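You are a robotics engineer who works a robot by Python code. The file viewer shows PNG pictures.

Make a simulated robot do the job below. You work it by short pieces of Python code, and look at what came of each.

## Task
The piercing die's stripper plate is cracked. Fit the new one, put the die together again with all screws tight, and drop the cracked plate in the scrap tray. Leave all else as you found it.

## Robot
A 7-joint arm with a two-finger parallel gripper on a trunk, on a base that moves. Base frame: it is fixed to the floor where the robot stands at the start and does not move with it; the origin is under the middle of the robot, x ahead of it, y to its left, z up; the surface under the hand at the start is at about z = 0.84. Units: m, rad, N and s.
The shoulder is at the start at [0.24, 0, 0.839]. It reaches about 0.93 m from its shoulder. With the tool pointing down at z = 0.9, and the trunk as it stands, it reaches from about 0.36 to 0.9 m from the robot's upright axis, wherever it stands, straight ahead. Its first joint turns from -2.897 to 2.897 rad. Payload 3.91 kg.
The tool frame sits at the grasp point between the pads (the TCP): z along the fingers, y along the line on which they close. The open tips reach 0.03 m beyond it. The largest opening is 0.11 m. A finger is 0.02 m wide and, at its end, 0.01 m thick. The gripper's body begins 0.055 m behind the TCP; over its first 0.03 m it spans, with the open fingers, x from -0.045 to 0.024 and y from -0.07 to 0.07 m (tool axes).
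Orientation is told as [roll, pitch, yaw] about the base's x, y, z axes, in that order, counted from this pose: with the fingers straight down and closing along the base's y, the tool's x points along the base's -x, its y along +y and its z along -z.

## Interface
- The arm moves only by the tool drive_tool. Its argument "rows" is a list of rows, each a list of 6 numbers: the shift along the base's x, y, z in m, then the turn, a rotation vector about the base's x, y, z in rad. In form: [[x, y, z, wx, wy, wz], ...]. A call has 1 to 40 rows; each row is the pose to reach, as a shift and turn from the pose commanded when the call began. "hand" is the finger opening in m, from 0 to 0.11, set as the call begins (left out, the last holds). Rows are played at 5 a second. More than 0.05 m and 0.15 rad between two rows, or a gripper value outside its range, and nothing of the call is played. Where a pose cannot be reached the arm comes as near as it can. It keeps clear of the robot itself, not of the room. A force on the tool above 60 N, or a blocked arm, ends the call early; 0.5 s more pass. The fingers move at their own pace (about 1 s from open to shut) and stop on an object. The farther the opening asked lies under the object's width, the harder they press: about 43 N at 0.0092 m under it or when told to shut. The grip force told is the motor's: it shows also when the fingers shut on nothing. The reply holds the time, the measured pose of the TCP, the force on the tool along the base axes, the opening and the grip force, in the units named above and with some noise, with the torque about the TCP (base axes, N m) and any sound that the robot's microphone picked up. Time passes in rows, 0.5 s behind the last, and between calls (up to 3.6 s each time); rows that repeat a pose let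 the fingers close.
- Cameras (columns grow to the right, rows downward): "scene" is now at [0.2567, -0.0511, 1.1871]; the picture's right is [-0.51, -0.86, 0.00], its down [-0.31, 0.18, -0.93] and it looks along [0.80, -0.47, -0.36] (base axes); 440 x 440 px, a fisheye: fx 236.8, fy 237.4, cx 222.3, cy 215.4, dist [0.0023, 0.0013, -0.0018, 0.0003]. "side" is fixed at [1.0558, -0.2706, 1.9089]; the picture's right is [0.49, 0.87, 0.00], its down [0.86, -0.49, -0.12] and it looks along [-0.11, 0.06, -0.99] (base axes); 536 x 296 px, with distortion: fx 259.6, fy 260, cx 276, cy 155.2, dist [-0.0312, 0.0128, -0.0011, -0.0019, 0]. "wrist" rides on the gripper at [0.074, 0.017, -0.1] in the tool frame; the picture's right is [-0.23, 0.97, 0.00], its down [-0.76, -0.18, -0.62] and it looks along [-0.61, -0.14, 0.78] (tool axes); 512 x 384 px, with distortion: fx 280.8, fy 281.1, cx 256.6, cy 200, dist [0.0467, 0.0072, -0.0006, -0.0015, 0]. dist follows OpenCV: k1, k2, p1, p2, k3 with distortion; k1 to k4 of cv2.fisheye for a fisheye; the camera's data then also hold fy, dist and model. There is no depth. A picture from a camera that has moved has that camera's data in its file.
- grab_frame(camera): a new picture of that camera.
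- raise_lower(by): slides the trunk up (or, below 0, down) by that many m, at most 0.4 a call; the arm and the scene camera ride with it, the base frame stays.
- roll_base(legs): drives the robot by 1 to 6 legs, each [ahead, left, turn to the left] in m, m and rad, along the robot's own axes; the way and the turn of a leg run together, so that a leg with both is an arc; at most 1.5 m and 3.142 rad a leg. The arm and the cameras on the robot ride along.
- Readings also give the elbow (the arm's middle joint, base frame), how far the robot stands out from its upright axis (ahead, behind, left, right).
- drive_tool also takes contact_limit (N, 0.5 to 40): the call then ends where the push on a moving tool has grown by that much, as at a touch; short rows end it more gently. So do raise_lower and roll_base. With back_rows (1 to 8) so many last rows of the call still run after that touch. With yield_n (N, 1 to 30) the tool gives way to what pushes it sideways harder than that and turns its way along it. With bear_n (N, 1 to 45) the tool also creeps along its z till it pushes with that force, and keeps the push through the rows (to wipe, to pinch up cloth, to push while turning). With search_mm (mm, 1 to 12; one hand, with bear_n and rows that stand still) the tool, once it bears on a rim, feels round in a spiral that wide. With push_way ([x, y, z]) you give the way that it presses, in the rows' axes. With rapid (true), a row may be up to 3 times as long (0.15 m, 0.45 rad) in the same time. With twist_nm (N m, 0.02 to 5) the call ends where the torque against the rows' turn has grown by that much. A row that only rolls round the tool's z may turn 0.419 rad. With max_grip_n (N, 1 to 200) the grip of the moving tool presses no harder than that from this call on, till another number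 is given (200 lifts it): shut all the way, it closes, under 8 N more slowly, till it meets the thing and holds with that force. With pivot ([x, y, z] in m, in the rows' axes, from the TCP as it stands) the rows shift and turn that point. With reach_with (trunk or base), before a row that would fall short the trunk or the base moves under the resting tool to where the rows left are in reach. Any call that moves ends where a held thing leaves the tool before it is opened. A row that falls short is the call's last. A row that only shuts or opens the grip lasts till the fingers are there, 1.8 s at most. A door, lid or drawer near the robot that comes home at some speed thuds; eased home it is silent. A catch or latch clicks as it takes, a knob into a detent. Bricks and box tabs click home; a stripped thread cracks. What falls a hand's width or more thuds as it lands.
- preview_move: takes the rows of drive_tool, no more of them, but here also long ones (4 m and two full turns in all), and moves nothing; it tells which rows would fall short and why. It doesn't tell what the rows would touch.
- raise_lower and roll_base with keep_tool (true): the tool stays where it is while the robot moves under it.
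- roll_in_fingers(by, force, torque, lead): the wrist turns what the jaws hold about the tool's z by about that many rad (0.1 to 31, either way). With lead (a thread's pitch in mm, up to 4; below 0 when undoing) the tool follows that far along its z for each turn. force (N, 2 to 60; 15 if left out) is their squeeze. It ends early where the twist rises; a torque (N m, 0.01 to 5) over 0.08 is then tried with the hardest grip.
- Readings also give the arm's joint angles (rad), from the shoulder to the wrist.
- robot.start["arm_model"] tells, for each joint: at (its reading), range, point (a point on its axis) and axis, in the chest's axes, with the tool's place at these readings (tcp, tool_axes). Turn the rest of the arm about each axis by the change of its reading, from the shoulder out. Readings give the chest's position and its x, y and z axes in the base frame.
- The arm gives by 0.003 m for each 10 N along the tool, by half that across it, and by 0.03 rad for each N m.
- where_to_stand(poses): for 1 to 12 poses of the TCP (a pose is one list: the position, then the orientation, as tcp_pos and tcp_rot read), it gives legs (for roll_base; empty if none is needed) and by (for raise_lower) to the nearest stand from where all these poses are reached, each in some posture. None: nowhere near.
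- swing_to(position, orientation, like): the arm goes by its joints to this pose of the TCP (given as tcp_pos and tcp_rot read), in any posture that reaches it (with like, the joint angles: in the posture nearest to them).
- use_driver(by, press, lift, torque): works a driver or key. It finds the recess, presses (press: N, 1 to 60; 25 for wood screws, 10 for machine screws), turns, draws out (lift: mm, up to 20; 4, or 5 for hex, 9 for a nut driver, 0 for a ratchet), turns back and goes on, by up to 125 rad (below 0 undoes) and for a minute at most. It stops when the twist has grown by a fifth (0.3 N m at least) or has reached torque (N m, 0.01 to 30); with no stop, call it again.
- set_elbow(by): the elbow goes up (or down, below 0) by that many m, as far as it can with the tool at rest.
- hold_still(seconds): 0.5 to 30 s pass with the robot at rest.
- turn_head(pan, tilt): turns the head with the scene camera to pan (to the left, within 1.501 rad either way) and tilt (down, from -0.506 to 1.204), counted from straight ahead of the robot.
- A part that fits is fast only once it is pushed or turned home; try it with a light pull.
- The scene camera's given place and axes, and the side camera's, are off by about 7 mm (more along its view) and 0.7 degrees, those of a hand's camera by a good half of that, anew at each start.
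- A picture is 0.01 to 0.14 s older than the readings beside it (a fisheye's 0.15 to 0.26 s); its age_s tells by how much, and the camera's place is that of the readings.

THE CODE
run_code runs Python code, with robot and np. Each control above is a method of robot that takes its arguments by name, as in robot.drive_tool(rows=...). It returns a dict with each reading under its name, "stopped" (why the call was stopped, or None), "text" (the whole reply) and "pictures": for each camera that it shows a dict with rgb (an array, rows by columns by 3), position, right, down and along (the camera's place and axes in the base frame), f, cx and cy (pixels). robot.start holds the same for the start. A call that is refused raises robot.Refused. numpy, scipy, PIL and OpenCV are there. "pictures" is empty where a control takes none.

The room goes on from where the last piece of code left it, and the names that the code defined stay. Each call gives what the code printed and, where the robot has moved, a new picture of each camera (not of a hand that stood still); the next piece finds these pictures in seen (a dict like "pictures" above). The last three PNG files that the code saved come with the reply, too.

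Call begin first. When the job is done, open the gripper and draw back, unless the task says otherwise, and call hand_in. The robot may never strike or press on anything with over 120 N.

Request:
begin()

```text
The code runs in /workdir/runs/start0.
time_s: 0.0
tcp_pos: [0.6521, 0.1358, 0.9989]
tcp_rot: [0.001, 0.0, 0.001]
contact_force: [-0.4, 1.2, -0.1]
torque: [0.02, 0.02, -0.06]
width: 0.1098
grip_force: 0.1
joint angles: [-1.248, 2.093, 1.08, 1.536, 1.007, 2.011, 2.59]
elbow: [0.3666, 0.279, 1.0341]
trunk travel left (down, up): [-0.354, 0.328]
robot x, y, heading: [0.0022, -0.0006, 0.003]
stands out: [0.703, 0.34, 0.352, 0.34]
chest position: [0.1406, 0.0004, 0.8388]
chest axes: [[1.0, 0.0, 0.0], [0.0, 1.0, 0.0], [0.0, 0.0, 1.0]]
head pan, tilt: [-0.532, 0.368]
at 0 s; pictures: scene, wrist, side
```

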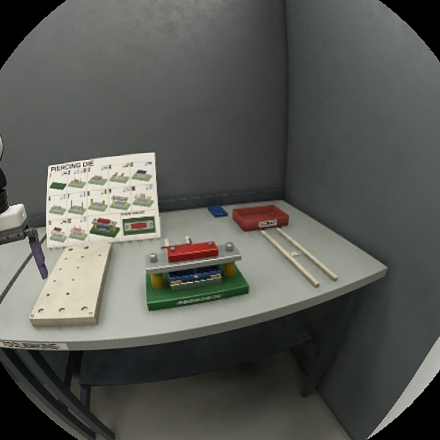

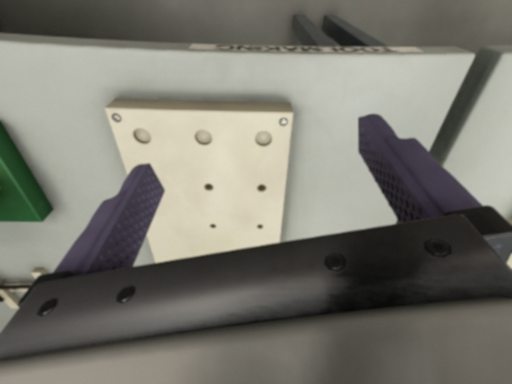

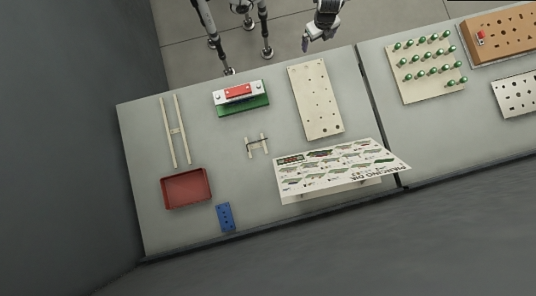

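```python
import cv2, json
from PIL import Image
print(robot.start.keys())
print(robot.start['arm_model'])
for k,v in robot.start['pictures'].items():
    print(k, {a:b for a,b in v.items() if a!='rgb'})
def save(img,name,scale=1,crop=None):
    if crop is not None:
        x0,y0,x1,y1=crop
        img=img[y0:y1,x0:x1]
    img=cv2.resize(img,None,fx=scale,fy=scale,interpolation=cv2.INTER_CUBIC)
    Image.fromarray(img).save(name)
P=robot.start['pictures']
save(P['scene']['rgb'],'a.png',4,(20,130,360,350))
save(P['side']['rgb'],'b.png',4,(100,30,420,260))
```

```text
dict_keys(['stopped', 'text', 'time_s', 'tcp_pos', 'tcp_rot', 'contact_force', 'torque', 'width', 'grip_force', 'joint angles', 'elbow', 'trunk travel left (down, up)', 'robot x, y, heading', 'stands out', 'chest position', 'chest axes', 'head pan, tilt', 'pictures', 'arm_model'])
{'at': [-1.24791, 2.09195, 1.08018, 1.53659, 1.00688, 2.00992, 2.59059], 'range': [[-2.86234, 2.86234], [-1.15192, 2.16421], [-2.56563, 2.56563], [0.03491, 2.56563], [-2.86234, 2.86234], [-2.00713, 2.00713], [-3.00197, 3.00197]], 'point': [[0.1, 0.0, 0.1], [0.1, 0.0, 0.0], [0.1297, 0.0888, 0.0538], [0.2259, 0.2784, 0.1937], [0.3235, 0.2534, 0.2597], [0.5123, 0.1374, 0.3639], [0.5123, 0.1374, 0.2939]], 'axis': [[0.0, 0.0, -1.0], [0.9483, -0.3172, 0.0], [0.2751, 0.8224, 0.4979], [0.5862, 0.267, -0.7649], [0.771, -0.4739, 0.4255], [0.5236, 0.8519, -0.0001], [0.0002, -0.0002, -1.0]], 'slides': [False, False, False, False, False, False, False], 'tcp': [0.5123, 0.1373, 0.1589], 'tool_axes': [[-1.0, 0.0002, -0.0002], [0.0002, 1.0, -0.0002], [0.0002, -0.0002, -1.0]]}
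scene {'position': array([ 0.2567, -0.0511,  1.1871]), 'right': array([-0.5082, -0.8613,  0.    ]), 'down': array([-0.3103,  0.1831, -0.9328]), 'along': array([ 0.8034, -0.474 , -0.3603]), 'f': 236.8, 'cx': 222.3, 'cy': 215.4, 'fy': 237.4, 'dist': array([ 0.0023,  0.0013, -0.0018,  0.0003]), 'model': 'fisheye', 'age_s': 0.233}
wrist {'position': array([0.579 , 0.1545, 1.0976]), 'right': array([2.272e-01, 9.739e-01, 5.000e-04]), 'down': array([ 0.7613, -0.1779,  0.6234]), 'along': array([ 0.6073, -0.1412, -0.7819]), 'f': 280.8, 'cx': 256.6, 'cy': 200.0, 'fy': 281.1, 'dist': array([ 0.0467,  0.0072, -0.0006, -0.0015,  0.    ]), 'model': 'radial', 'age_s': 0.083}
side {'position': array([ 1.0558, -0.2706,  1.9089]), 'right': array([0.4911, 0.8711, 0.    ]), 'down': array([ 0.8646, -0.4874, -0.122 ]), 'along': array([-0.1063,  0.0599, -0.9925]), 'f': 259.6, 'cx': 276.0, 'cy': 155.2, 'fy': 260.0, 'dist': array([-0.0312,  0.0128, -0.0011, -0.0019,  0.    ]), 'model': 'radial', 'age_s': 0.098}
at 0 s; pictures: a.png, b.png
```

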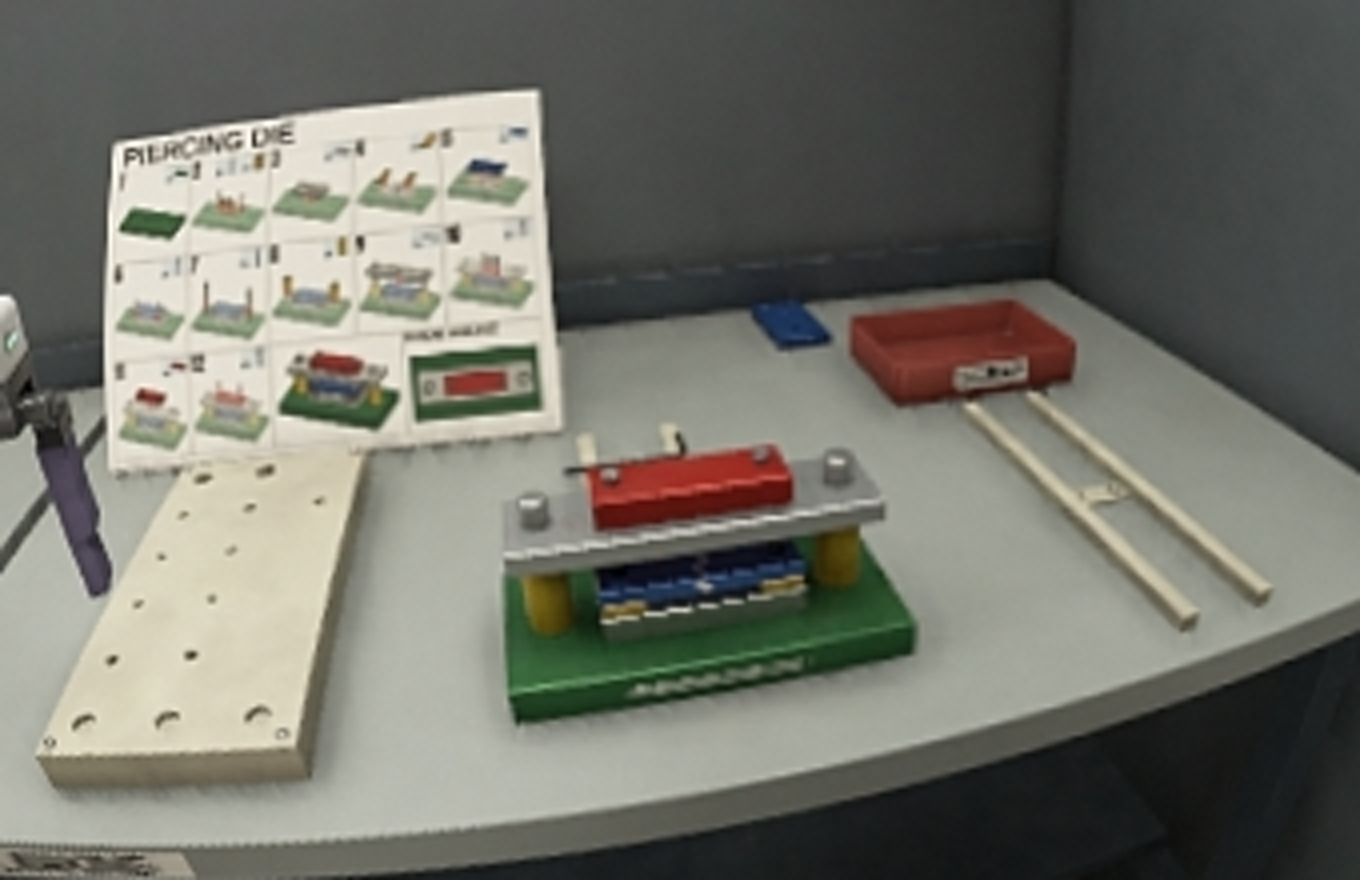

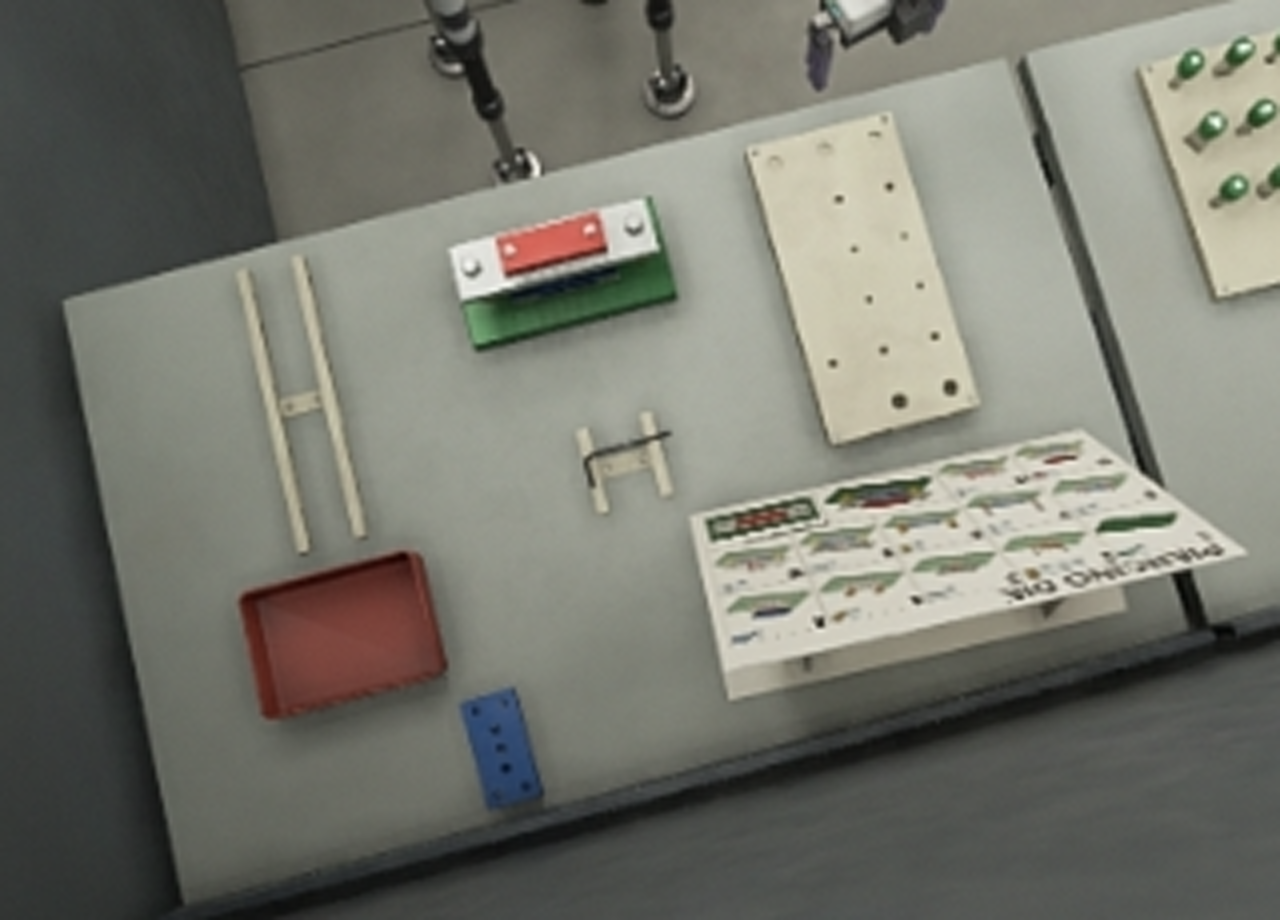

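```python
from scipy.spatial.transform import Rotation as Rot
np.set_printoptions(precision=4,suppress=True,linewidth=160)
def Kmat(c): return np.array([[c['f'],0,c['cx']],[0,c.get('fy',c['f']),c['cy']],[0,0,1.]])
def Rcam(c):
    M=np.array([c['right'],c['down'],c['along']],float).T
    u,s,vt=np.linalg.svd(M); return u@vt
def ray(c,u,v):
    p=np.array([[[u,v]]],float)
    if c.get('model')=='fisheye':
        q=cv2.fisheye.undistortPoints(p,Kmat(c),np.array(c['dist'],float)).ravel()
    else:
        q=cv2.undistortPoints(p,Kmat(c),np.array(c['dist'],float)).ravel()
    d=Rcam(c)@np.array([q[0],q[1],1.]); return d/np.linalg.norm(d)
def onz(c,u,v,z):
    d=ray(c,u,v); o=np.array(c['position'],float); return o+d*(z-o[2])/d[2]
def proj(c,X):
    X=np.atleast_2d(np.array(X,float)); Y=(X-np.array(c['position']))@Rcam(c)
    if c.get('model')=='fisheye':
        p,_=cv2.fisheye.projectPoints(Y.reshape(-1,1,3),np.zeros(3),np.zeros(3),Kmat(c),np.array(c['dist'],float))
    else:
        p,_=cv2.projectPoints(Y.reshape(-1,1,3),np.zeros(3),np.zeros(3),Kmat(c),np.array(c['dist'],float))
    return p.reshape(-1,2)
def tri(obs):
    A=np.zeros((3,3));b=np.zeros(3)
    for c,u,v in obs:
        d=ray(c,u,v);M=np.eye(3)-np.outer(d,d);A+=M;b+=M@np.array(c['position'])
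    X=np.linalg.solve(A,b)
    return X,[np.round(proj(c,X)[0]-[u,v],1) for c,u,v in obs]
s=P['side'];sc=P['scene']
def S(u,v): return (s,100+(u+.5)/4-.5,30+(v+.5)/4-.5)
def C(u,v): return (sc,20+(u+.5)/4-.5,130+(v+.5)/4-.5)
for n,a,b in [('pillarL',S(634,224),C(533,503)),('pillarR',S(471,265),C(838,460)),('screwL',S(590,229),C(609,472)),('screwR',S(509,248),C(762,453)),
  ('board FL',S(888,114),C(38,757)),('board FR',S(746,148),C(298,749)),('newplate',S(502,748),C(790,322)),('sheetTL',S(1246,552),C(115,142)),('sheetTR',S(724,668),C(540,90)),('sheetBR',S(690,517),C(563,431)),('sheetBL',S(1083,430),C(110,472)),
  ('rail1',S(300,258),C(1185,615)),('rail2',S(242,272),C(1262,590)),('keyend',S(668,433),C(567,470))]:
    print(n,*tri([a,b]))
for n,a in [('tablecorner',S(63,302)),('tableedge',S(1008,58)),('tray',S(345,635)),('key',S(590,457)),('backcorner',S(183,903))]:
    print(n,onz(*a,0.84))
```

```text
pillarL [ 0.6813 -0.1372  0.9409] [array([ 0.4, -0.1]), array([ 0.8, -0.1])]
pillarR [ 0.6409 -0.2957  0.9434] [array([0.2, 0. ]), array([ 0.3, -0.1])]
screwL [ 0.6704 -0.1777  0.9542] [array([ 0.6, -0.1]), array([ 1.1, -0.1])]
screwR [ 0.6493 -0.2549  0.955 ] [array([ 0.4, -0. ]), array([ 0.8, -0.2])]
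board FL [0.6745 0.171  0.8596] [array([ 0.3, -0.3]), array([0.7, 0.1])]
board FR [0.6349 0.0168 0.862 ] [array([ 0.1, -0.1]), array([ 0.2, -0. ])]
newplate [ 1.059  -0.5022  0.8555] [array([ 0.6, -0.1]), array([ 0.5, -0.1])]
sheetTL [1.2117 0.1338 1.105 ] [array([ 1.6, -1.1]), array([1.3, 0.3])]
sheetTR [ 1.0889 -0.268   1.1086] [array([ 1.4, -0.4]), array([ 1.3, -0.1])]
sheetBR [ 0.948  -0.2252  0.8458] [array([ 0.6, -0.2]), array([ 0.8, -0.1])]
sheetBL [1.0698 0.1792 0.8409] [array([ 0.4, -0.3]), array([0.5, 0.1])]
rail1 [ 0.5063 -0.4528  0.8548] [array([-0., -0.]), array([-0.1,  0. ])]
rail2 [ 0.4906 -0.5126  0.856 ] [array([0.1, 0. ]), array([ 0.1, -0. ])]
keyend [ 0.8622 -0.203   0.8563] [array([ 0.6, -0.2]), array([ 0.8, -0.1])]
tablecorner [ 0.4162 -0.6991  0.84  ]
tableedge [0.6762 0.3273 0.84  ]
tray [ 0.8794 -0.5947  0.84  ]
key [ 0.8408 -0.2876  0.84  ]
backcorner [ 1.0366 -0.8583  0.84  ]
at 0 s; pictures: none, as the robot has not moved
```

```python
R0=np.diag([-1.,1,-1])
def rpy2R(r): return Rot.from_euler('xyz',r).as_matrix()@R0
def R2rpy(R): return Rot.from_matrix(R@R0).as_euler('xyz')
last=robot.start
def upd(r):
    global last
    last=r; return r
def pose(r=None):
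    r=r or last
    return np.array(r['tcp_pos'],float),rpy2R(r['tcp_rot'])
def brief(r=None):
    r=r or last
    print('t',r['time_s'],'pos',r['tcp_pos'],'rot',r['tcp_rot'],'F',r['contact_force'],'T',r['torque'],'w',r['width'],'g',r['grip_force'],'stop',r['stopped'])
def mkrows(dp,dw,step=0.04,astep=0.12,hold=0):
    dp=np.array(dp,float);dw=np.array(dw,float)
    n=max(1,int(np.ceil(max(np.linalg.norm(dp)/step,np.linalg.norm(dw)/astep)-1e-9)))
    rows=[list(map(float,np.r_[dp*i/n,dw*i/n])) for i in range(1,n+1)]
    return rows+[rows[-1]]*hold
def delta(p,R):
    p0,Rc=pose()
    dw=np.zeros(3) if R is None else Rot.from_matrix(R@Rc.T).as_rotvec()
    return np.array(p,float)-p0,dw
def prev(p,R):
    dp,dw=delta(p,R)
    return robot.preview_move(rows=mkrows(dp,dw))['text']
def go(p,R=None,step=0.04,astep=0.12,hold=0,quiet=False,**kw):
    dp,dw=delta(p,R)
    r=upd(robot.drive_tool(rows=mkrows(dp,dw,step,astep,hold),**kw))
    if not quiet or r['stopped']: brief()
    return r
def rel(dp,dw=(0,0,0),step=0.04,astep=0.12,hold=0,quiet=False,**kw):
    r=upd(robot.drive_tool(rows=mkrows(dp,dw,step,astep,hold),**kw))
    if not quiet or r['stopped']: brief()
    return r
TH=np.radians(-14.4)
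ex=np.array([np.cos(TH),np.sin(TH),0]);ey=np.array([-np.sin(TH),np.cos(TH),0]);ez=np.array([0,0,1.])
CAMT=np.array([0.074,0.017,-0.1])
Rl=rpy2R([0,-0.72,TH])
cam=np.array([0.86,0.0,1.11])
print(cam-Rl@CAMT, Rl)
print(prev(cam-Rl@CAMT,Rl))
```

```text
[ 0.9735 -0.0467  1.0836] [[-0.7282  0.2487  0.6387]
 [ 0.187   0.9686 -0.164 ]
 [-0.6594  0.     -0.7518]]
would fall short: row 10 (row 10: joint 7 at its end (1 is at the shoulder); short by 0.035 m and 0.07 rad; another posture of the arm reaches the last pose; with reach_with the robot looks for a place from which the rows are in reach)
at 0 s; pictures: scene, wrist, side
```

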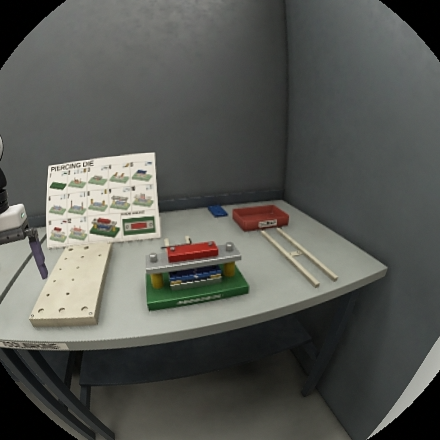

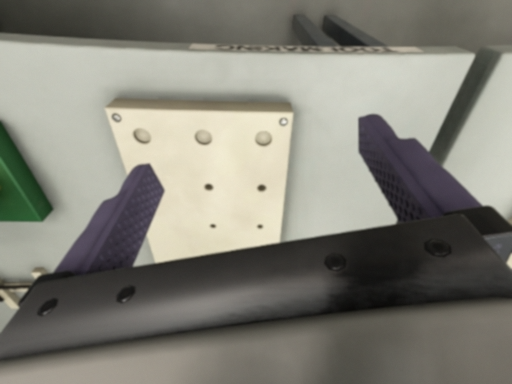

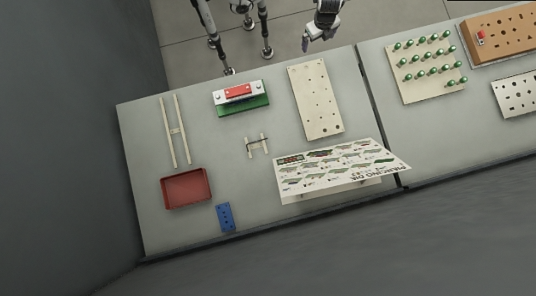

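```python
from scipy.optimize import least_squares
AM=robot.start['arm_model']
q_at=np.array(AM['at']);qr=np.array(AM['range']);pts=np.array(AM['point']);axs=np.array(AM['axis']);axs/=np.linalg.norm(axs,axis=1)[:,None]
T0=np.eye(4);T0[:3,:3]=Rot.from_matrix(np.array(AM['tool_axes']).T).as_matrix();T0[:3,3]=AM['tcp']
def chestT(r=None):
    r=r or last
    T=np.eye(4);T[:3,:3]=Rot.from_matrix(np.array(r['chest axes']).T).as_matrix();T[:3,3]=r['chest position'];return T
def fk(q,Tc=None,allp=False):
    T=chestT() if Tc is None else Tc.copy();ps=[]
    for i in range(7):
        ps.append((T@np.r_[pts[i],1])[:3])
        E=np.eye(4);E[:3,:3]=Rot.from_rotvec(axs[i]*(q[i]-q_at[i])).as_matrix();E[:3,3]=pts[i]-E[:3,:3]@pts[i]
        T=T@E
    T=T@T0
    return (T,np.array(ps)) if allp else T
def ik(p,R,q0,Tc=None,w=0.01):
    def f(q):
        T=fk(q,Tc);return np.r_[(T[:3,3]-p)*10,Rot.from_matrix(T[:3,:3]@R.T).as_rotvec()*3,w*(q-q0)]
    s=least_squares(f,np.clip(q0,qr[:,0]+.021,qr[:,1]-.021),bounds=(qr[:,0]+.02,qr[:,1]-.02))
    return s.x,np.linalg.norm(s.fun[:6])
print(fk(np.zeros(7),allp=True))
rng=np.random.default_rng(0)
def sols(p,R,n=20,Tc=None):
    out=[]
    for i in range(n):
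        q,e=ik(p,R,rng.uniform(qr[:,0],qr[:,1])*0.7,Tc,w=0.002)
        if e<0.01: out.append(q)
    out.sort(key=lambda q:-fk(q,Tc,True)[1][3,2])
    for q in out: print(np.round(q,2),'elbow',np.round(fk(q,Tc,True)[1][3],2))
    return out
o=sols(np.array([0.9735,-0.0467,1.0836]),Rl)
print()
o=sols(np.array([0.66,-0.216,0.95]),rpy2R([0,0,TH]))
```

```text
(array([[-1.    , -0.0001,  0.0001,  0.2407],
       [-0.0001,  1.    , -0.0001,  0.0002],
       [-0.0001, -0.0001, -1.    , -0.0863],
       [ 0.    ,  0.    ,  0.    ,  1.    ]]), array([[0.2406, 0.0004, 0.9388],
       [0.2406, 0.0004, 0.8388],
       [0.2406, 0.0004, 0.7308],
       [0.2759, 0.0004, 0.4788],
       [0.2407, 0.0003, 0.3636],
       [0.2406, 0.0003, 0.1187],
       [0.2407, 0.0003, 0.0487]]))
[-0.16  2.14  1.45  0.31 -1.68 -1.43  0.04] elbow [0.54 0.01 1.04]
[ 0.21  2.14 -1.45  0.31 -1.76  1.48 -2.8 ] elbow [ 0.54 -0.03  1.04]
[ 0.21  2.14 -1.45  0.31  1.38 -1.48  0.35] elbow [ 0.54 -0.03  1.04]
[ 0.2   2.12 -1.31  0.31 -1.9   1.5  -2.8 ] elbow [ 0.54 -0.03  1.04]
[ 0.    2.05  0.14  0.22  2.84  1.56 -2.98] elbow [ 0.54 -0.01  1.03]
[ 0.    2.05  0.14  0.22  2.84  1.56 -2.98] elbow [ 0.54 -0.01  1.03]
[ 0.    2.05  0.14  0.22  2.84  1.56 -2.98] elbow [ 0.54 -0.01  1.03]
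[ 0.    2.05  0.14  0.22  2.84  1.56 -2.98] elbow [ 0.54 -0.01  1.03]
[-0.13  2.07  0.94  0.31 -1.15 -1.51  0.05] elbow [0.55 0.01 1.03]
[-0.12  2.06  0.89  0.31 -1.1  -1.52  0.05] elbow [0.55 0.01 1.03]
[-0.05  2.01  0.4   0.31 -0.58 -1.58  0.11] elbow [0.55 0.   1.02]
[ 0.07  2.   -0.23  0.31  0.1  -1.61  0.21] elbow [ 0.55 -0.01  1.02]
[ 0.03  2.   -0.05  0.31 -0.1  -1.61  0.18] elbow [ 0.55 -0.01  1.02]

[-0.45  2.14  1.28  1.53  0.99  1.83  2.15] elbow [0.52 0.1  1.04]
[-0.45  2.14  1.28  1.53 -2.16 -1.83 -0.99] elbow [0.52 0.1  1.04]
[-0.45  2.14  1.28  1.53 -2.15 -1.83 -0.99] elbow [0.52 0.1  1.04]
[-0.42  2.07  1.22  1.53 -2.09 -1.9  -1.04] elbow [0.54 0.1  1.02]
[-0.38  1.98  1.13  1.53 -2.   -1.99 -1.08] elbow [0.55 0.09 1.  ]
[-0.38  1.98  1.13  1.53 -2.   -1.99 -1.08] elbow [0.55 0.09 1.  ]
[-0.38  1.98  1.13  1.53 -2.   -1.99 -1.08] elbow [0.55 0.09 1.  ]
[-0.38  1.98  1.13  1.53 -2.   -1.99 -1.08] elbow [0.55 0.09 1.  ]
[-0.38  1.98  1.13  1.53 -2.   -1.99 -1.08] elbow [0.55 0.09 1.  ]
[-0.38  1.98  1.13  1.53  1.14  1.99  2.06] elbow [0.55 0.09 1.  ]
[ 1.33  1.98 -1.13  1.53  2.   -1.99  0.63] elbow [ 0.35 -0.31  1.  ]
[ 1.33  1.98 -1.13  1.53  2.   -1.99  0.63] elbow [ 0.35 -0.31  1.  ]
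[ 1.33  1.98 -1.13  1.53  2.   -1.99  0.63] elbow [ 0.35 -0.31  1.  ]
[ 1.33  1.98 -1.13  1.53  2.   -1.99  0.63] elbow [ 0.35 -0.31  1.  ]
[ 1.33  1.98 -1.13  1.53  2.   -1.99  0.63] elbow [ 0.35 -0.31  1.  ]
[ 1.33  1.98 -1.13  1.53  2.   -1.99  0.63] elbow [ 0.35 -0.31  1.  ]
[ 1.33  1.98 -1.13  1.53  2.   -1.99  0.63] elbow [ 0.35 -0.31  1.  ]
at 0 s; pictures: none, as the robot has not moved
```

```python
def margin(q): return np.min(np.minimum(q-qr[:,0],qr[:,1]-q))
def best(p,R,Tc,n=16,show=4):
    out=[]
    mid=qr.mean(1);half=(qr[:,1]-qr[:,0])/2
    for i in range(n):
        def f(q):
            T=fk(q,Tc);return np.r_[(T[:3,3]-p)*30,Rot.from_matrix(T[:3,:3]@R.T).as_rotvec()*10,0.1*((q-mid)/half)**3]
        s=least_squares(f,mid+rng.uniform(-.7,.7,7)*half,bounds=(qr[:,0]+.02,qr[:,1]-.02),max_nfev=60)
        if np.linalg.norm(s.fun[:6])<0.03 and not any(np.abs(s.x-o).max()<0.2 for o in out): out.append(s.x)
    out.sort(key=lambda q:-margin(q))
    for q in out[:show]: print('  ',np.round(q,2),'elbow',np.round(fk(q,Tc,True)[1][3],2),'margin %.2f'%margin(q))
    return out
for dz in (0.1,0.2,0.3):
    Tc=chestT();Tc[2,3]+=dz
    print(dz)
    best(np.array([0.66,-0.216,0.92]),rpy2R([0,0,TH]),Tc)
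```

```text
0.1
   [-0.47  1.86  1.32  1.78  1.23  1.75  2.01] elbow [0.56 0.12 1.05] margin 0.26
   [-0.46  1.85  1.31  1.78 -1.9  -1.76 -1.14] elbow [0.56 0.12 1.05] margin 0.25
   [ 1.42  1.85 -1.3   1.78  1.9  -1.76  0.69] elbow [ 0.33 -0.33  1.05] margin 0.24
0.2
   [-0.48  1.75  1.47  1.89  1.37  1.61  1.98] elbow [0.57 0.13 1.11] margin 0.40
   [-0.48  1.73  1.46  1.89 -1.76 -1.62 -1.17] elbow [0.57 0.13 1.1 ] margin 0.38
   [ 1.43  1.73 -1.46  1.89  1.76 -1.62  0.72] elbow [ 0.32 -0.35  1.1 ] margin 0.38
0.3
   [-0.48  1.63  1.65  1.91  1.54  1.48  1.96] elbow [0.58 0.13 1.16] margin 0.53
   [ 1.43  1.63 -1.65  1.91 -1.54  1.48 -2.41] elbow [ 0.33 -0.35  1.16] margin 0.53
   [ 1.43  1.6  -1.63  1.91  1.58 -1.5   0.73] elbow [ 0.33 -0.35  1.15] margin 0.50
   [-0.48  1.6   1.63  1.91 -1.58 -1.5  -1.18] elbow [0.58 0.14 1.15] margin 0.50
at 0 s; pictures: none, as the robot has not moved
```

```python
upd(robot.raise_lower(by=0.27));print(last['text'])
Rl=rpy2R([0,-0.72,TH])
cam=np.array([0.84,0.01,1.12])
pl=cam-Rl@CAMT
print(pl,prev(pl,Rl))
o=best(pl,Rl,chestT())
```

```text
time_s: 3.9
tcp_pos: [0.6533, 0.1371, 1.2662]
tcp_rot: [0.001, 0.0, 0.001]
contact_force: [0.9, -0.5, 0.4]
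torque: [0.01, 0.0, 0.0]
width: 0.1098
grip_force: 0.1
joint angles: [-1.248, 2.091, 1.079, 1.536, 1.007, 2.011, 2.59]
elbow: [0.3641, 0.2793, 1.3016]
trunk travel left (down, up): [-0.624, 0.058]
robot x, y, heading: [0.0022, -0.0006, 0.003]
stands out: [0.703, 0.34, 0.352, 0.34]
chest position: [0.1395, 0.0005, 1.1073]
chest axes: [[1.0, 0.0, -0.0003], [0.0, 1.0, 0.0], [0.0003, 0.0, 1.0]]
head pan, tilt: [-0.532, 0.368]
[ 0.9535 -0.0367  1.0936] every row is in reach
   [-0.58  1.44  1.01  1.38 -1.02 -1.42 -0.38] elbow [0.56 0.17 1.08] margin 0.58
   [ 0.67  1.6  -1.23  1.38  0.96 -1.46  0.89] elbow [ 0.54 -0.2   1.13] margin 0.54
   [ 0.71  1.74 -1.4   1.38 -2.02  1.34 -2.18] elbow [ 0.53 -0.2   1.17] margin 0.43
   [ 0.52  1.34 -0.86  1.38  0.6  -1.67  0.68] elbow [ 0.56 -0.15  1.05] margin 0.34
at 4 s; pictures: scene, wrist, side
```

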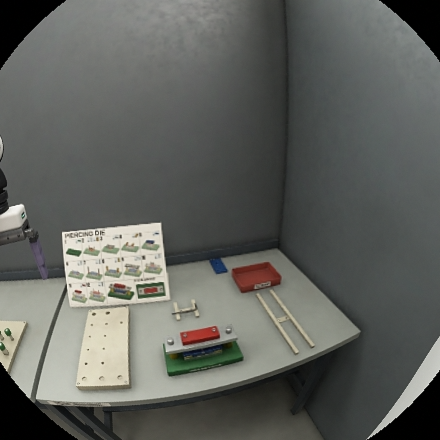

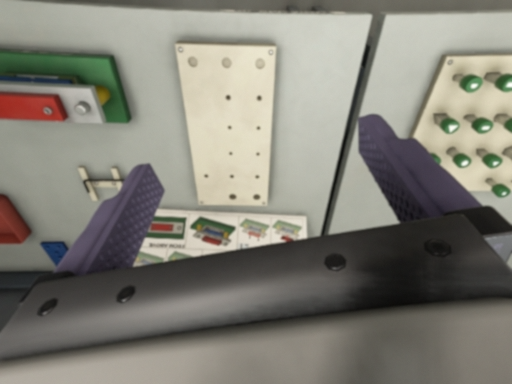

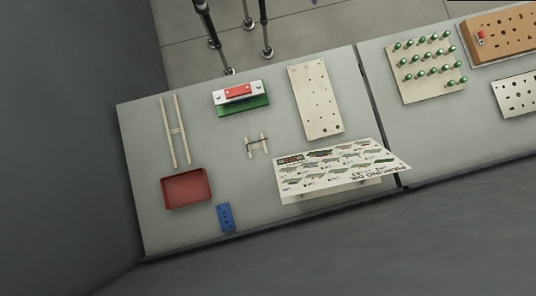

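```python
Rl=rpy2R([0,-0.72,TH])
p1=np.array([0.85,0.0,1.20])
q1,e=ik(p1,Rl,np.array([-0.58,1.44,1.01,1.38,-1.02,-1.42,-0.38]));print(q1,e)
try:
    upd(robot.swing_to(position=list(p1),orientation=list(R2rpy(Rl)),like=list(q1)));print(last['text'])
except robot.Refused as e: print('refused',e)
```

```text
[-0.7436  1.5366  0.8576  1.6498 -1.1809 -1.6663 -0.4781] 1.923595580576685e-05
time_s: 8.7
tcp_pos: [0.8498, -0.0005, 1.1999]
tcp_rot: [0.001, -0.716, -0.257]
contact_force: [-1.0, 0.6, 0.1]
torque: [-0.02, 0.02, -0.01]
width: 0.1098
grip_force: 0.1
joint angles: [-0.955, 1.887, 1.211, 1.649, -1.559, -1.267, -0.553]
elbow: [0.4611, 0.2561, 1.2294]
trunk travel left (down, up): [-0.624, 0.058]
robot x, y, heading: [0.0022, -0.0006, 0.003]
stands out: [0.892, 0.34, 0.34, 0.34]
chest position: [0.1394, 0.0005, 1.1073]
chest axes: [[1.0, 0.0, -0.0001], [0.0, 1.0, 0.0], [0.0001, 0.0, 1.0]]
head pan, tilt: [-0.532, 0.368]
at 9 s; pictures: scene, wrist, side
```

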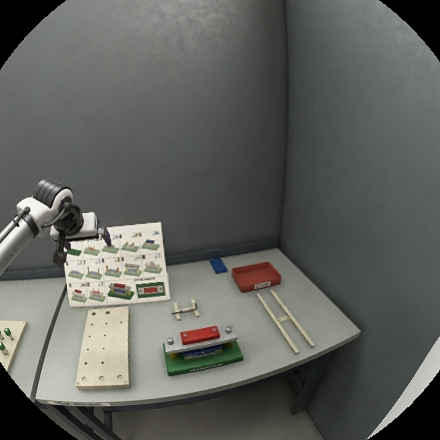

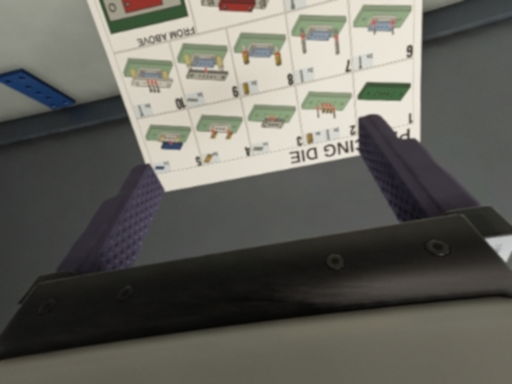

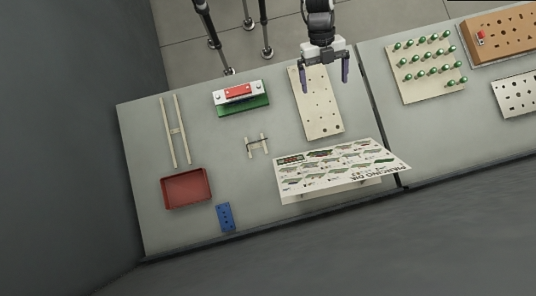

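```python
import pickle,os
TL=np.array([1.2117,0.1338,1.105]);TR=np.array([1.0889,-0.268,1.1086]);BR=np.array([0.948,-0.2252,0.8458]);BL=np.array([1.0698,0.1792,0.8409])
su=((TR-TL)+(BR-BL))/2;sv=((BL-TL)+(BR-TR))/2;sn=np.cross(sv,su);sn/=np.linalg.norm(sn);print(sn)
def grab(cam='wrist',n=1):
    ims=[]
    for i in range(n):
        r=robot.grab_frame(camera=cam);c=r['pictures'][cam];ims.append(c['rgb'].astype(float))
    c=dict(c);c['rgb']=np.clip(np.mean(ims,0)+.5,0,255).astype(np.uint8)
    return c
def ortho(c,O,U,V,W,H):
    a,b=np.meshgrid((np.arange(W)+.5)/W,(np.arange(H)+.5)/H)
    X=O+a[...,None]*U+b[...,None]*V
    Y=(X.reshape(-1,3)-np.array(c['position']))@Rcam(c)
    x=Y[:,0]/Y[:,2];y=Y[:,1]/Y[:,2];r2=x*x+y*y;d=c['dist']
    if c['model']=='fisheye':
        r=np.sqrt(r2)+1e-12;t=np.arctan(r);td=t*(1+d[0]*t**2+d[1]*t**4+d[2]*t**6+d[3]*t**8);xd=x*td/r;yd=y*td/r
    else:
        k=1+d[0]*r2+d[1]*r2**2+d[4]*r2**3
        xd=x*k+2*d[2]*x*y+d[3]*(r2+2*x*x);yd=y*k+d[2]*(r2+2*y*y)+2*d[3]*x*y
    mx=(xd*c['f']+c['cx']).reshape(H,W).astype(np.float32);my=(yd*c['fy']+c['cy']).reshape(H,W).astype(np.float32)
    return cv2.remap(c['rgb'],mx,my,cv2.INTER_CUBIC)
shots={}
def looksheet(a,b,d=0.185):
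    X=TL+a*su+b*sv
    cam=X+d*sn
    go(cam-Rl@CAMT,Rl,hold=2)
    c=grab('wrist',3);shots[('sheet',a,b)]=c
    return ortho(c,X-0.25*su-0.2*sv,0.5*su,0.4*sv,1260,712)
for i,a in enumerate((0.2,0.5,0.8)):
    Image.fromarray(looksheet(a,0.25)).save(f's{i}.png')
```

```text
[-0.8327  0.2578  0.4901]
t 10.7 pos [1.0708, 0.0558, 1.1184] rot [0.0, -0.724, -0.251] F [-0.8, -0.2, -1.1] T [-0.04, 0.02, -0.05] w 0.1098 g 0.0 stop None
t 12.1 pos [1.0757, -0.0584, 1.1046] rot [0.003, -0.725, -0.25] F [0.0, -0.5, 0.4] T [0.03, 0.0, 0.0] w 0.1098 g 0.0 stop None
t 13.6 pos [1.0365, -0.175, 1.1076] rot [-0.005, -0.714, -0.252] F [-0.2, 0.2, -0.3] T [-0.01, 0.0, -0.01] w 0.1098 g 0.1 stop None
at 14 s; pictures: scene, wrist, side, s0.png, s1.png, s2.png
```

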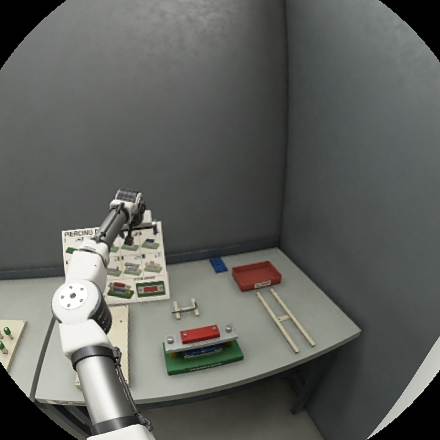

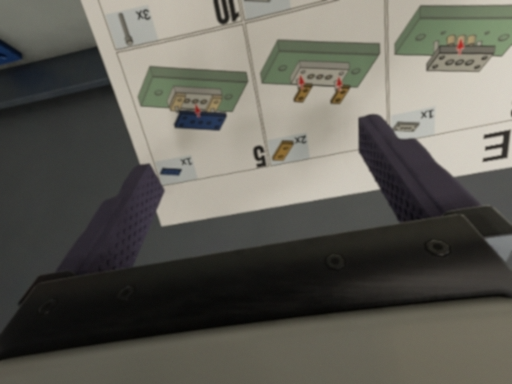

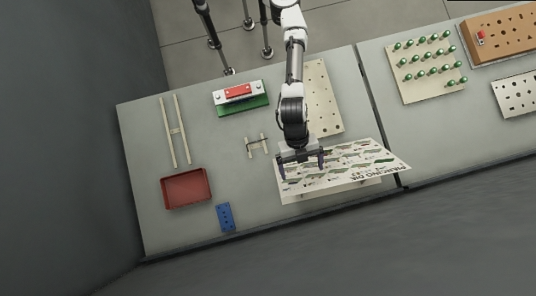

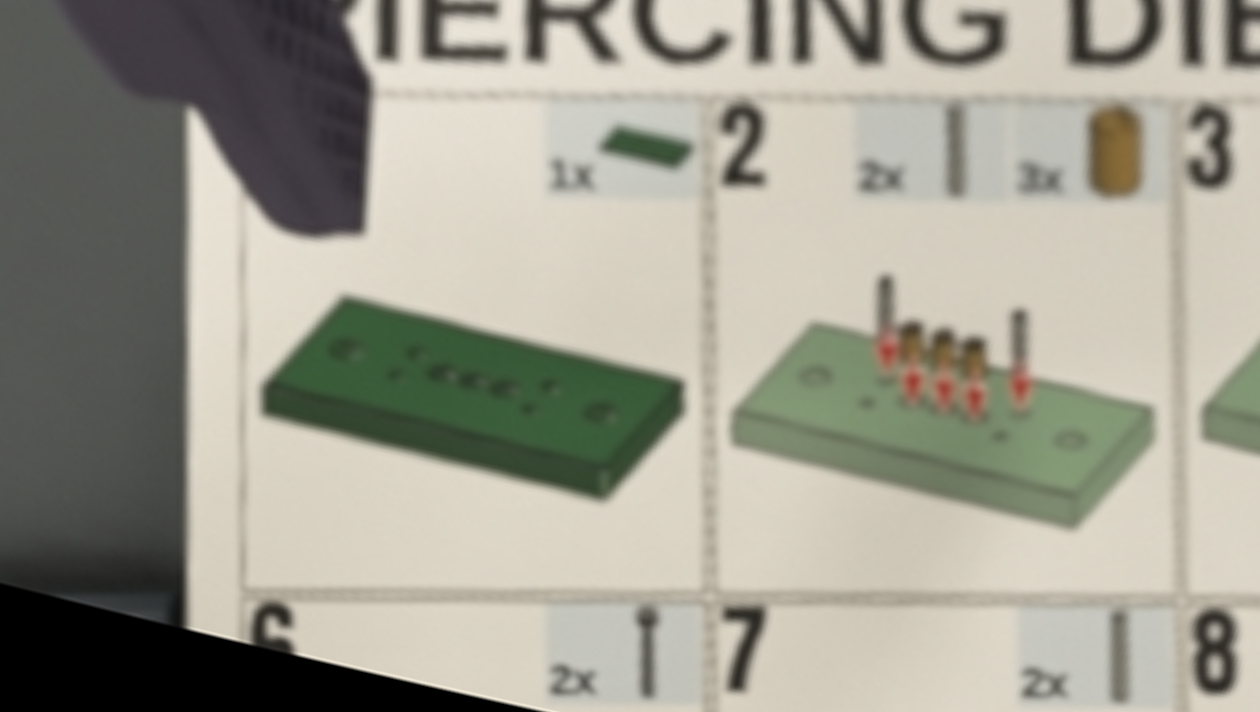

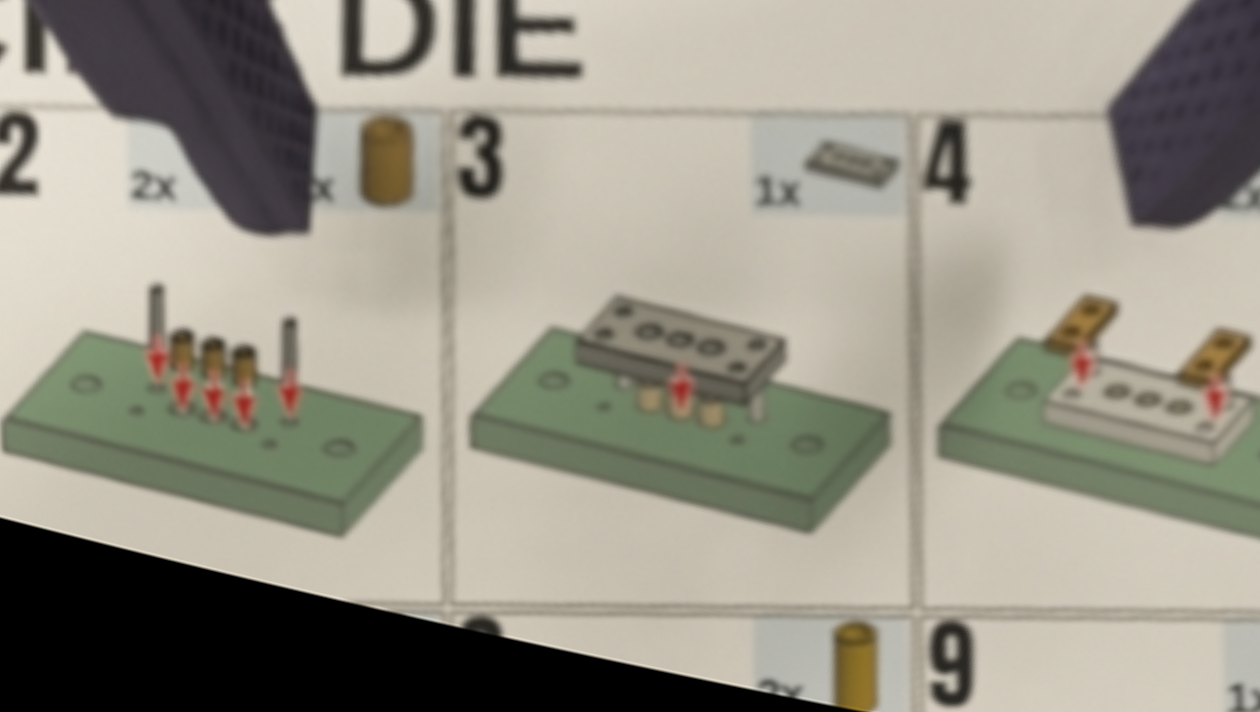

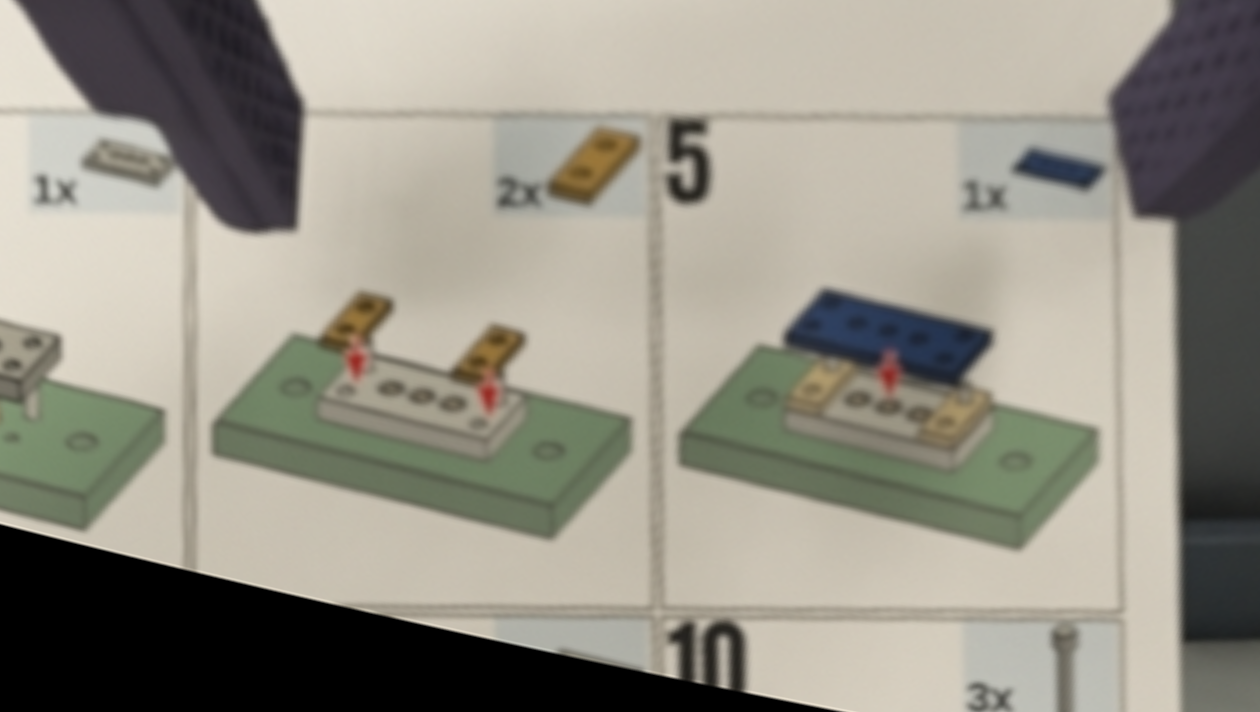

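```python
for i,a in enumerate((0.8,0.5,0.2)):
    Image.fromarray(looksheet(a,0.54)).save(f's{i}.png')
```

```text
t 14.7 pos [0.9995, -0.1619, 1.0286] rot [-0.003, -0.723, -0.243] F [0.6, 0.3, -0.7] T [-0.04, 0.0, 0.03] w 0.1098 g 0.1 stop None
t 16.2 pos [1.0324, -0.0448, 1.0288] rot [-0.004, -0.721, -0.25] F [-0.6, -0.4, -0.1] T [-0.04, 0.01, 0.02] w 0.1098 g 0.0 stop None
t 17.6 pos [1.0691, 0.0789, 1.0294] rot [0.011, -0.714, -0.259] F [0.7, -0.2, 0.0] T [0.03, -0.01, -0.04] w 0.1098 g 0.0 stop None
at 18 s; pictures: scene, wrist, side, s0.png, s1.png, s2.png
```

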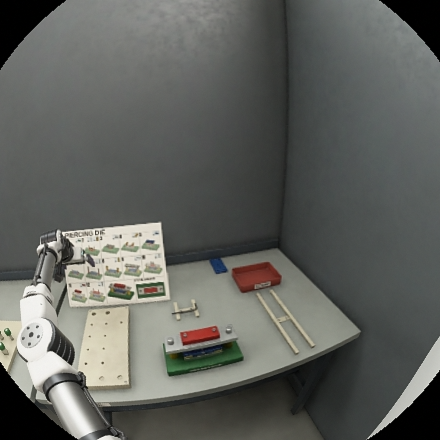

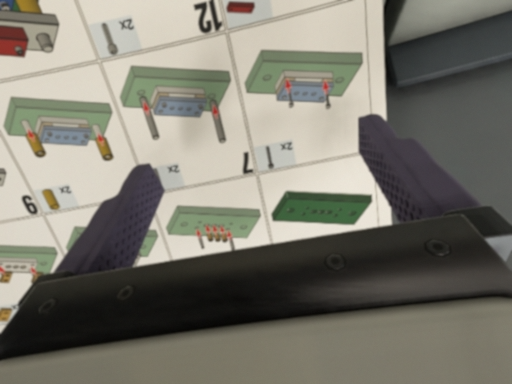

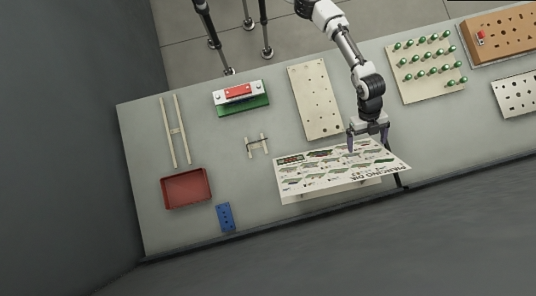

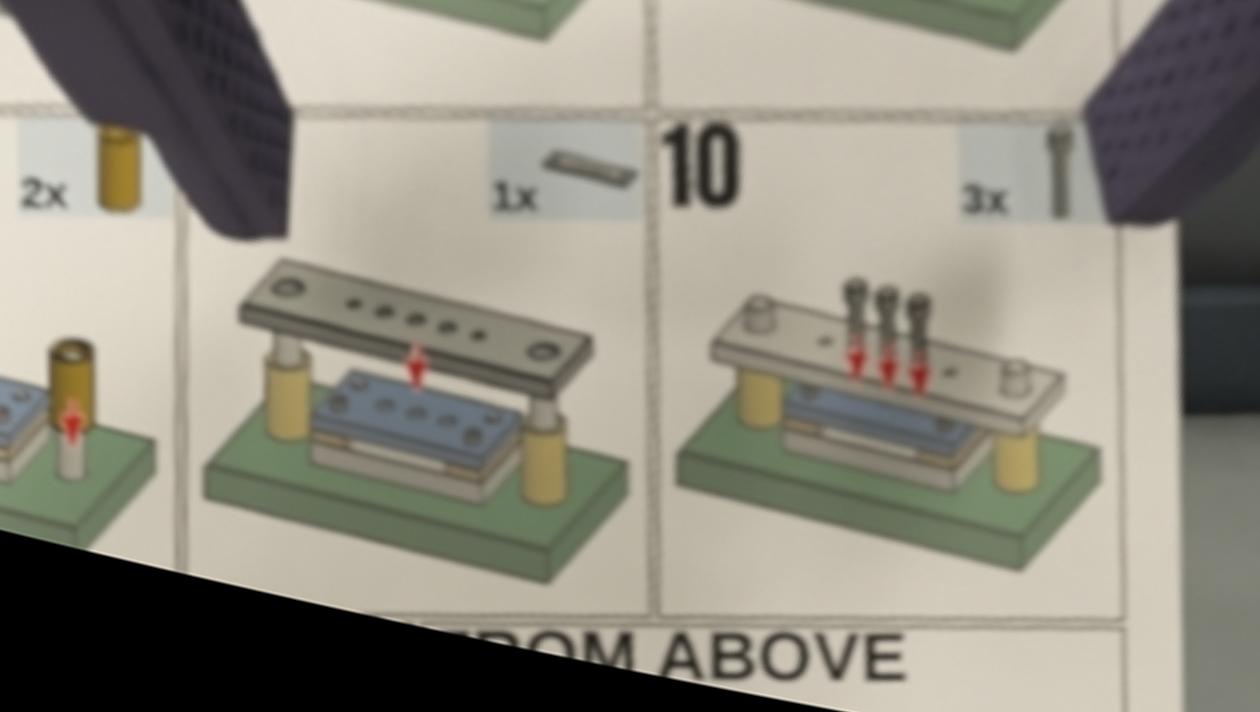

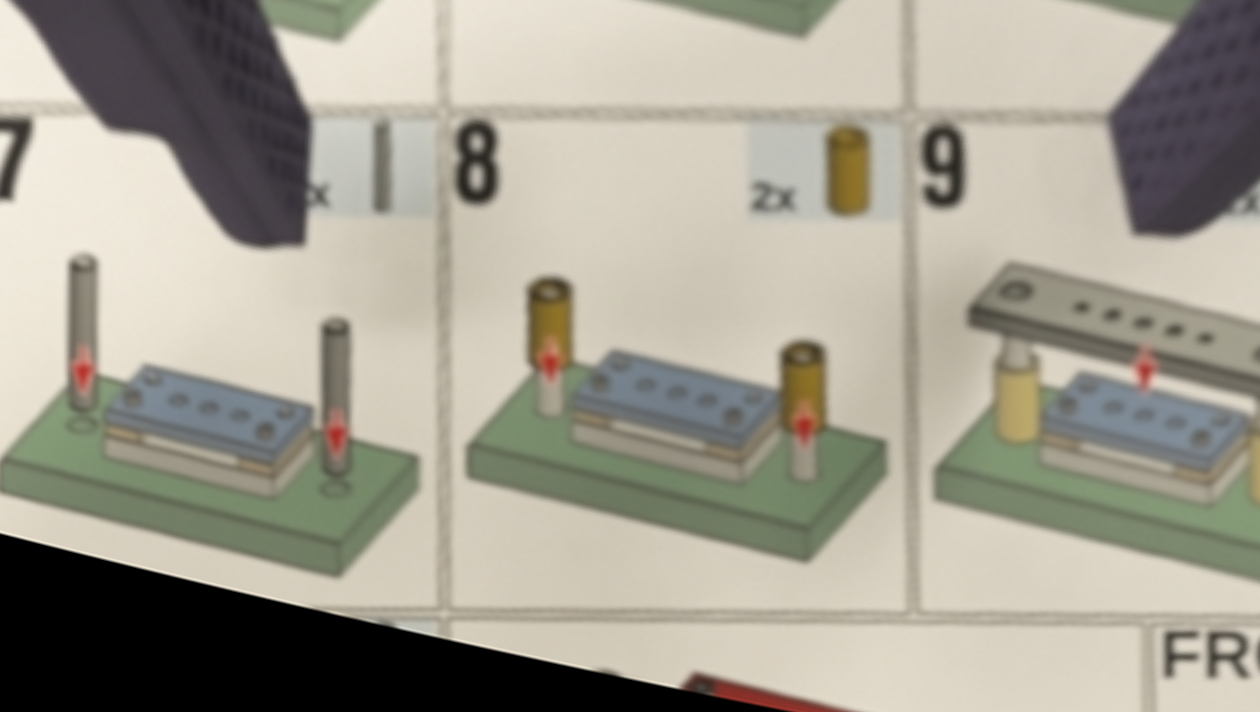

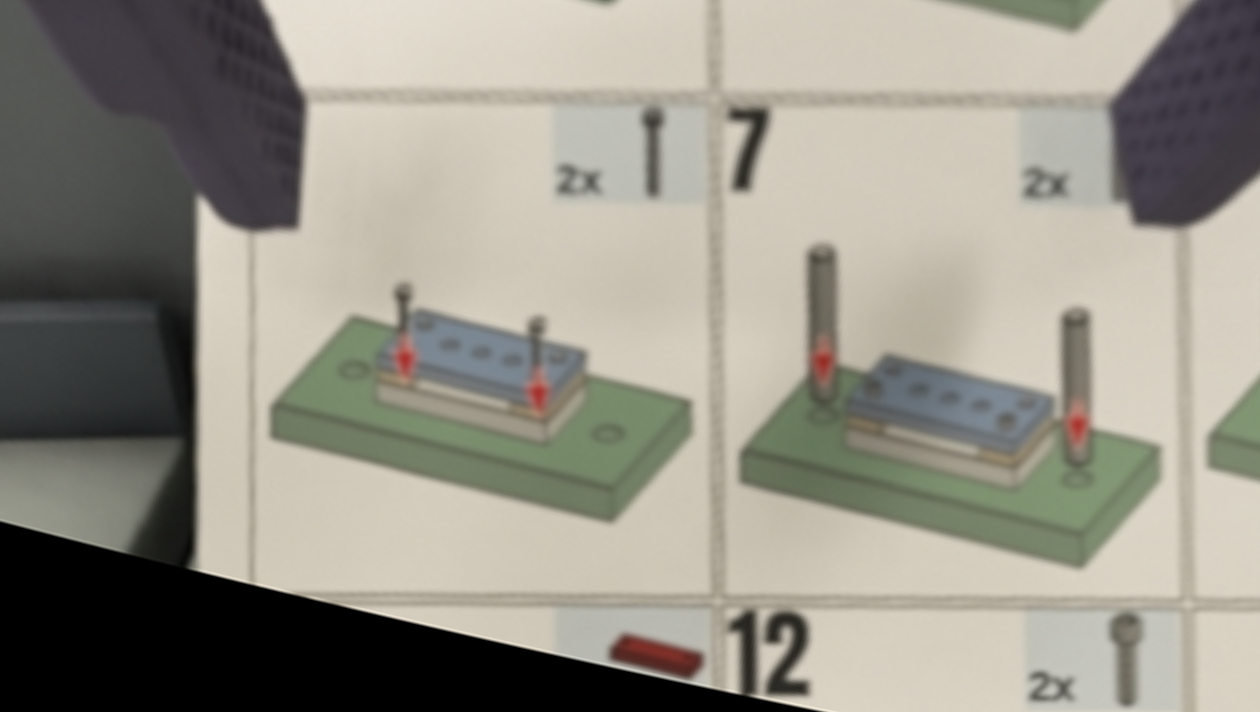

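```python
for i,a in enumerate((0.2,0.5,0.78)):
    Image.fromarray(looksheet(a,0.80,0.195)).save(f's{i}.png')
```

```text
t 18.9 pos [1.0272, 0.0899, 0.9641] rot [0.0, -0.722, -0.253] F [0.5, -0.8, -0.3] T [-0.02, 0.02, -0.01] w 0.1098 g 0.1 stop None
t 20.2 pos [0.9925, -0.0255, 0.9643] rot [0.0, -0.722, -0.253] F [-1.0, 0.1, 0.2] T [-0.03, -0.01, 0.02] w 0.1098 g 0.1 stop None
t 21.5 pos [0.951, -0.1447, 0.9674] rot [-0.003, -0.721, -0.248] F [0.9, 1.7, -0.1] T [0.0, 0.0, -0.01] w 0.1098 g 0.0 stop None
at 21 s; pictures: scene, wrist, side, s0.png, s1.png, s2.png
```

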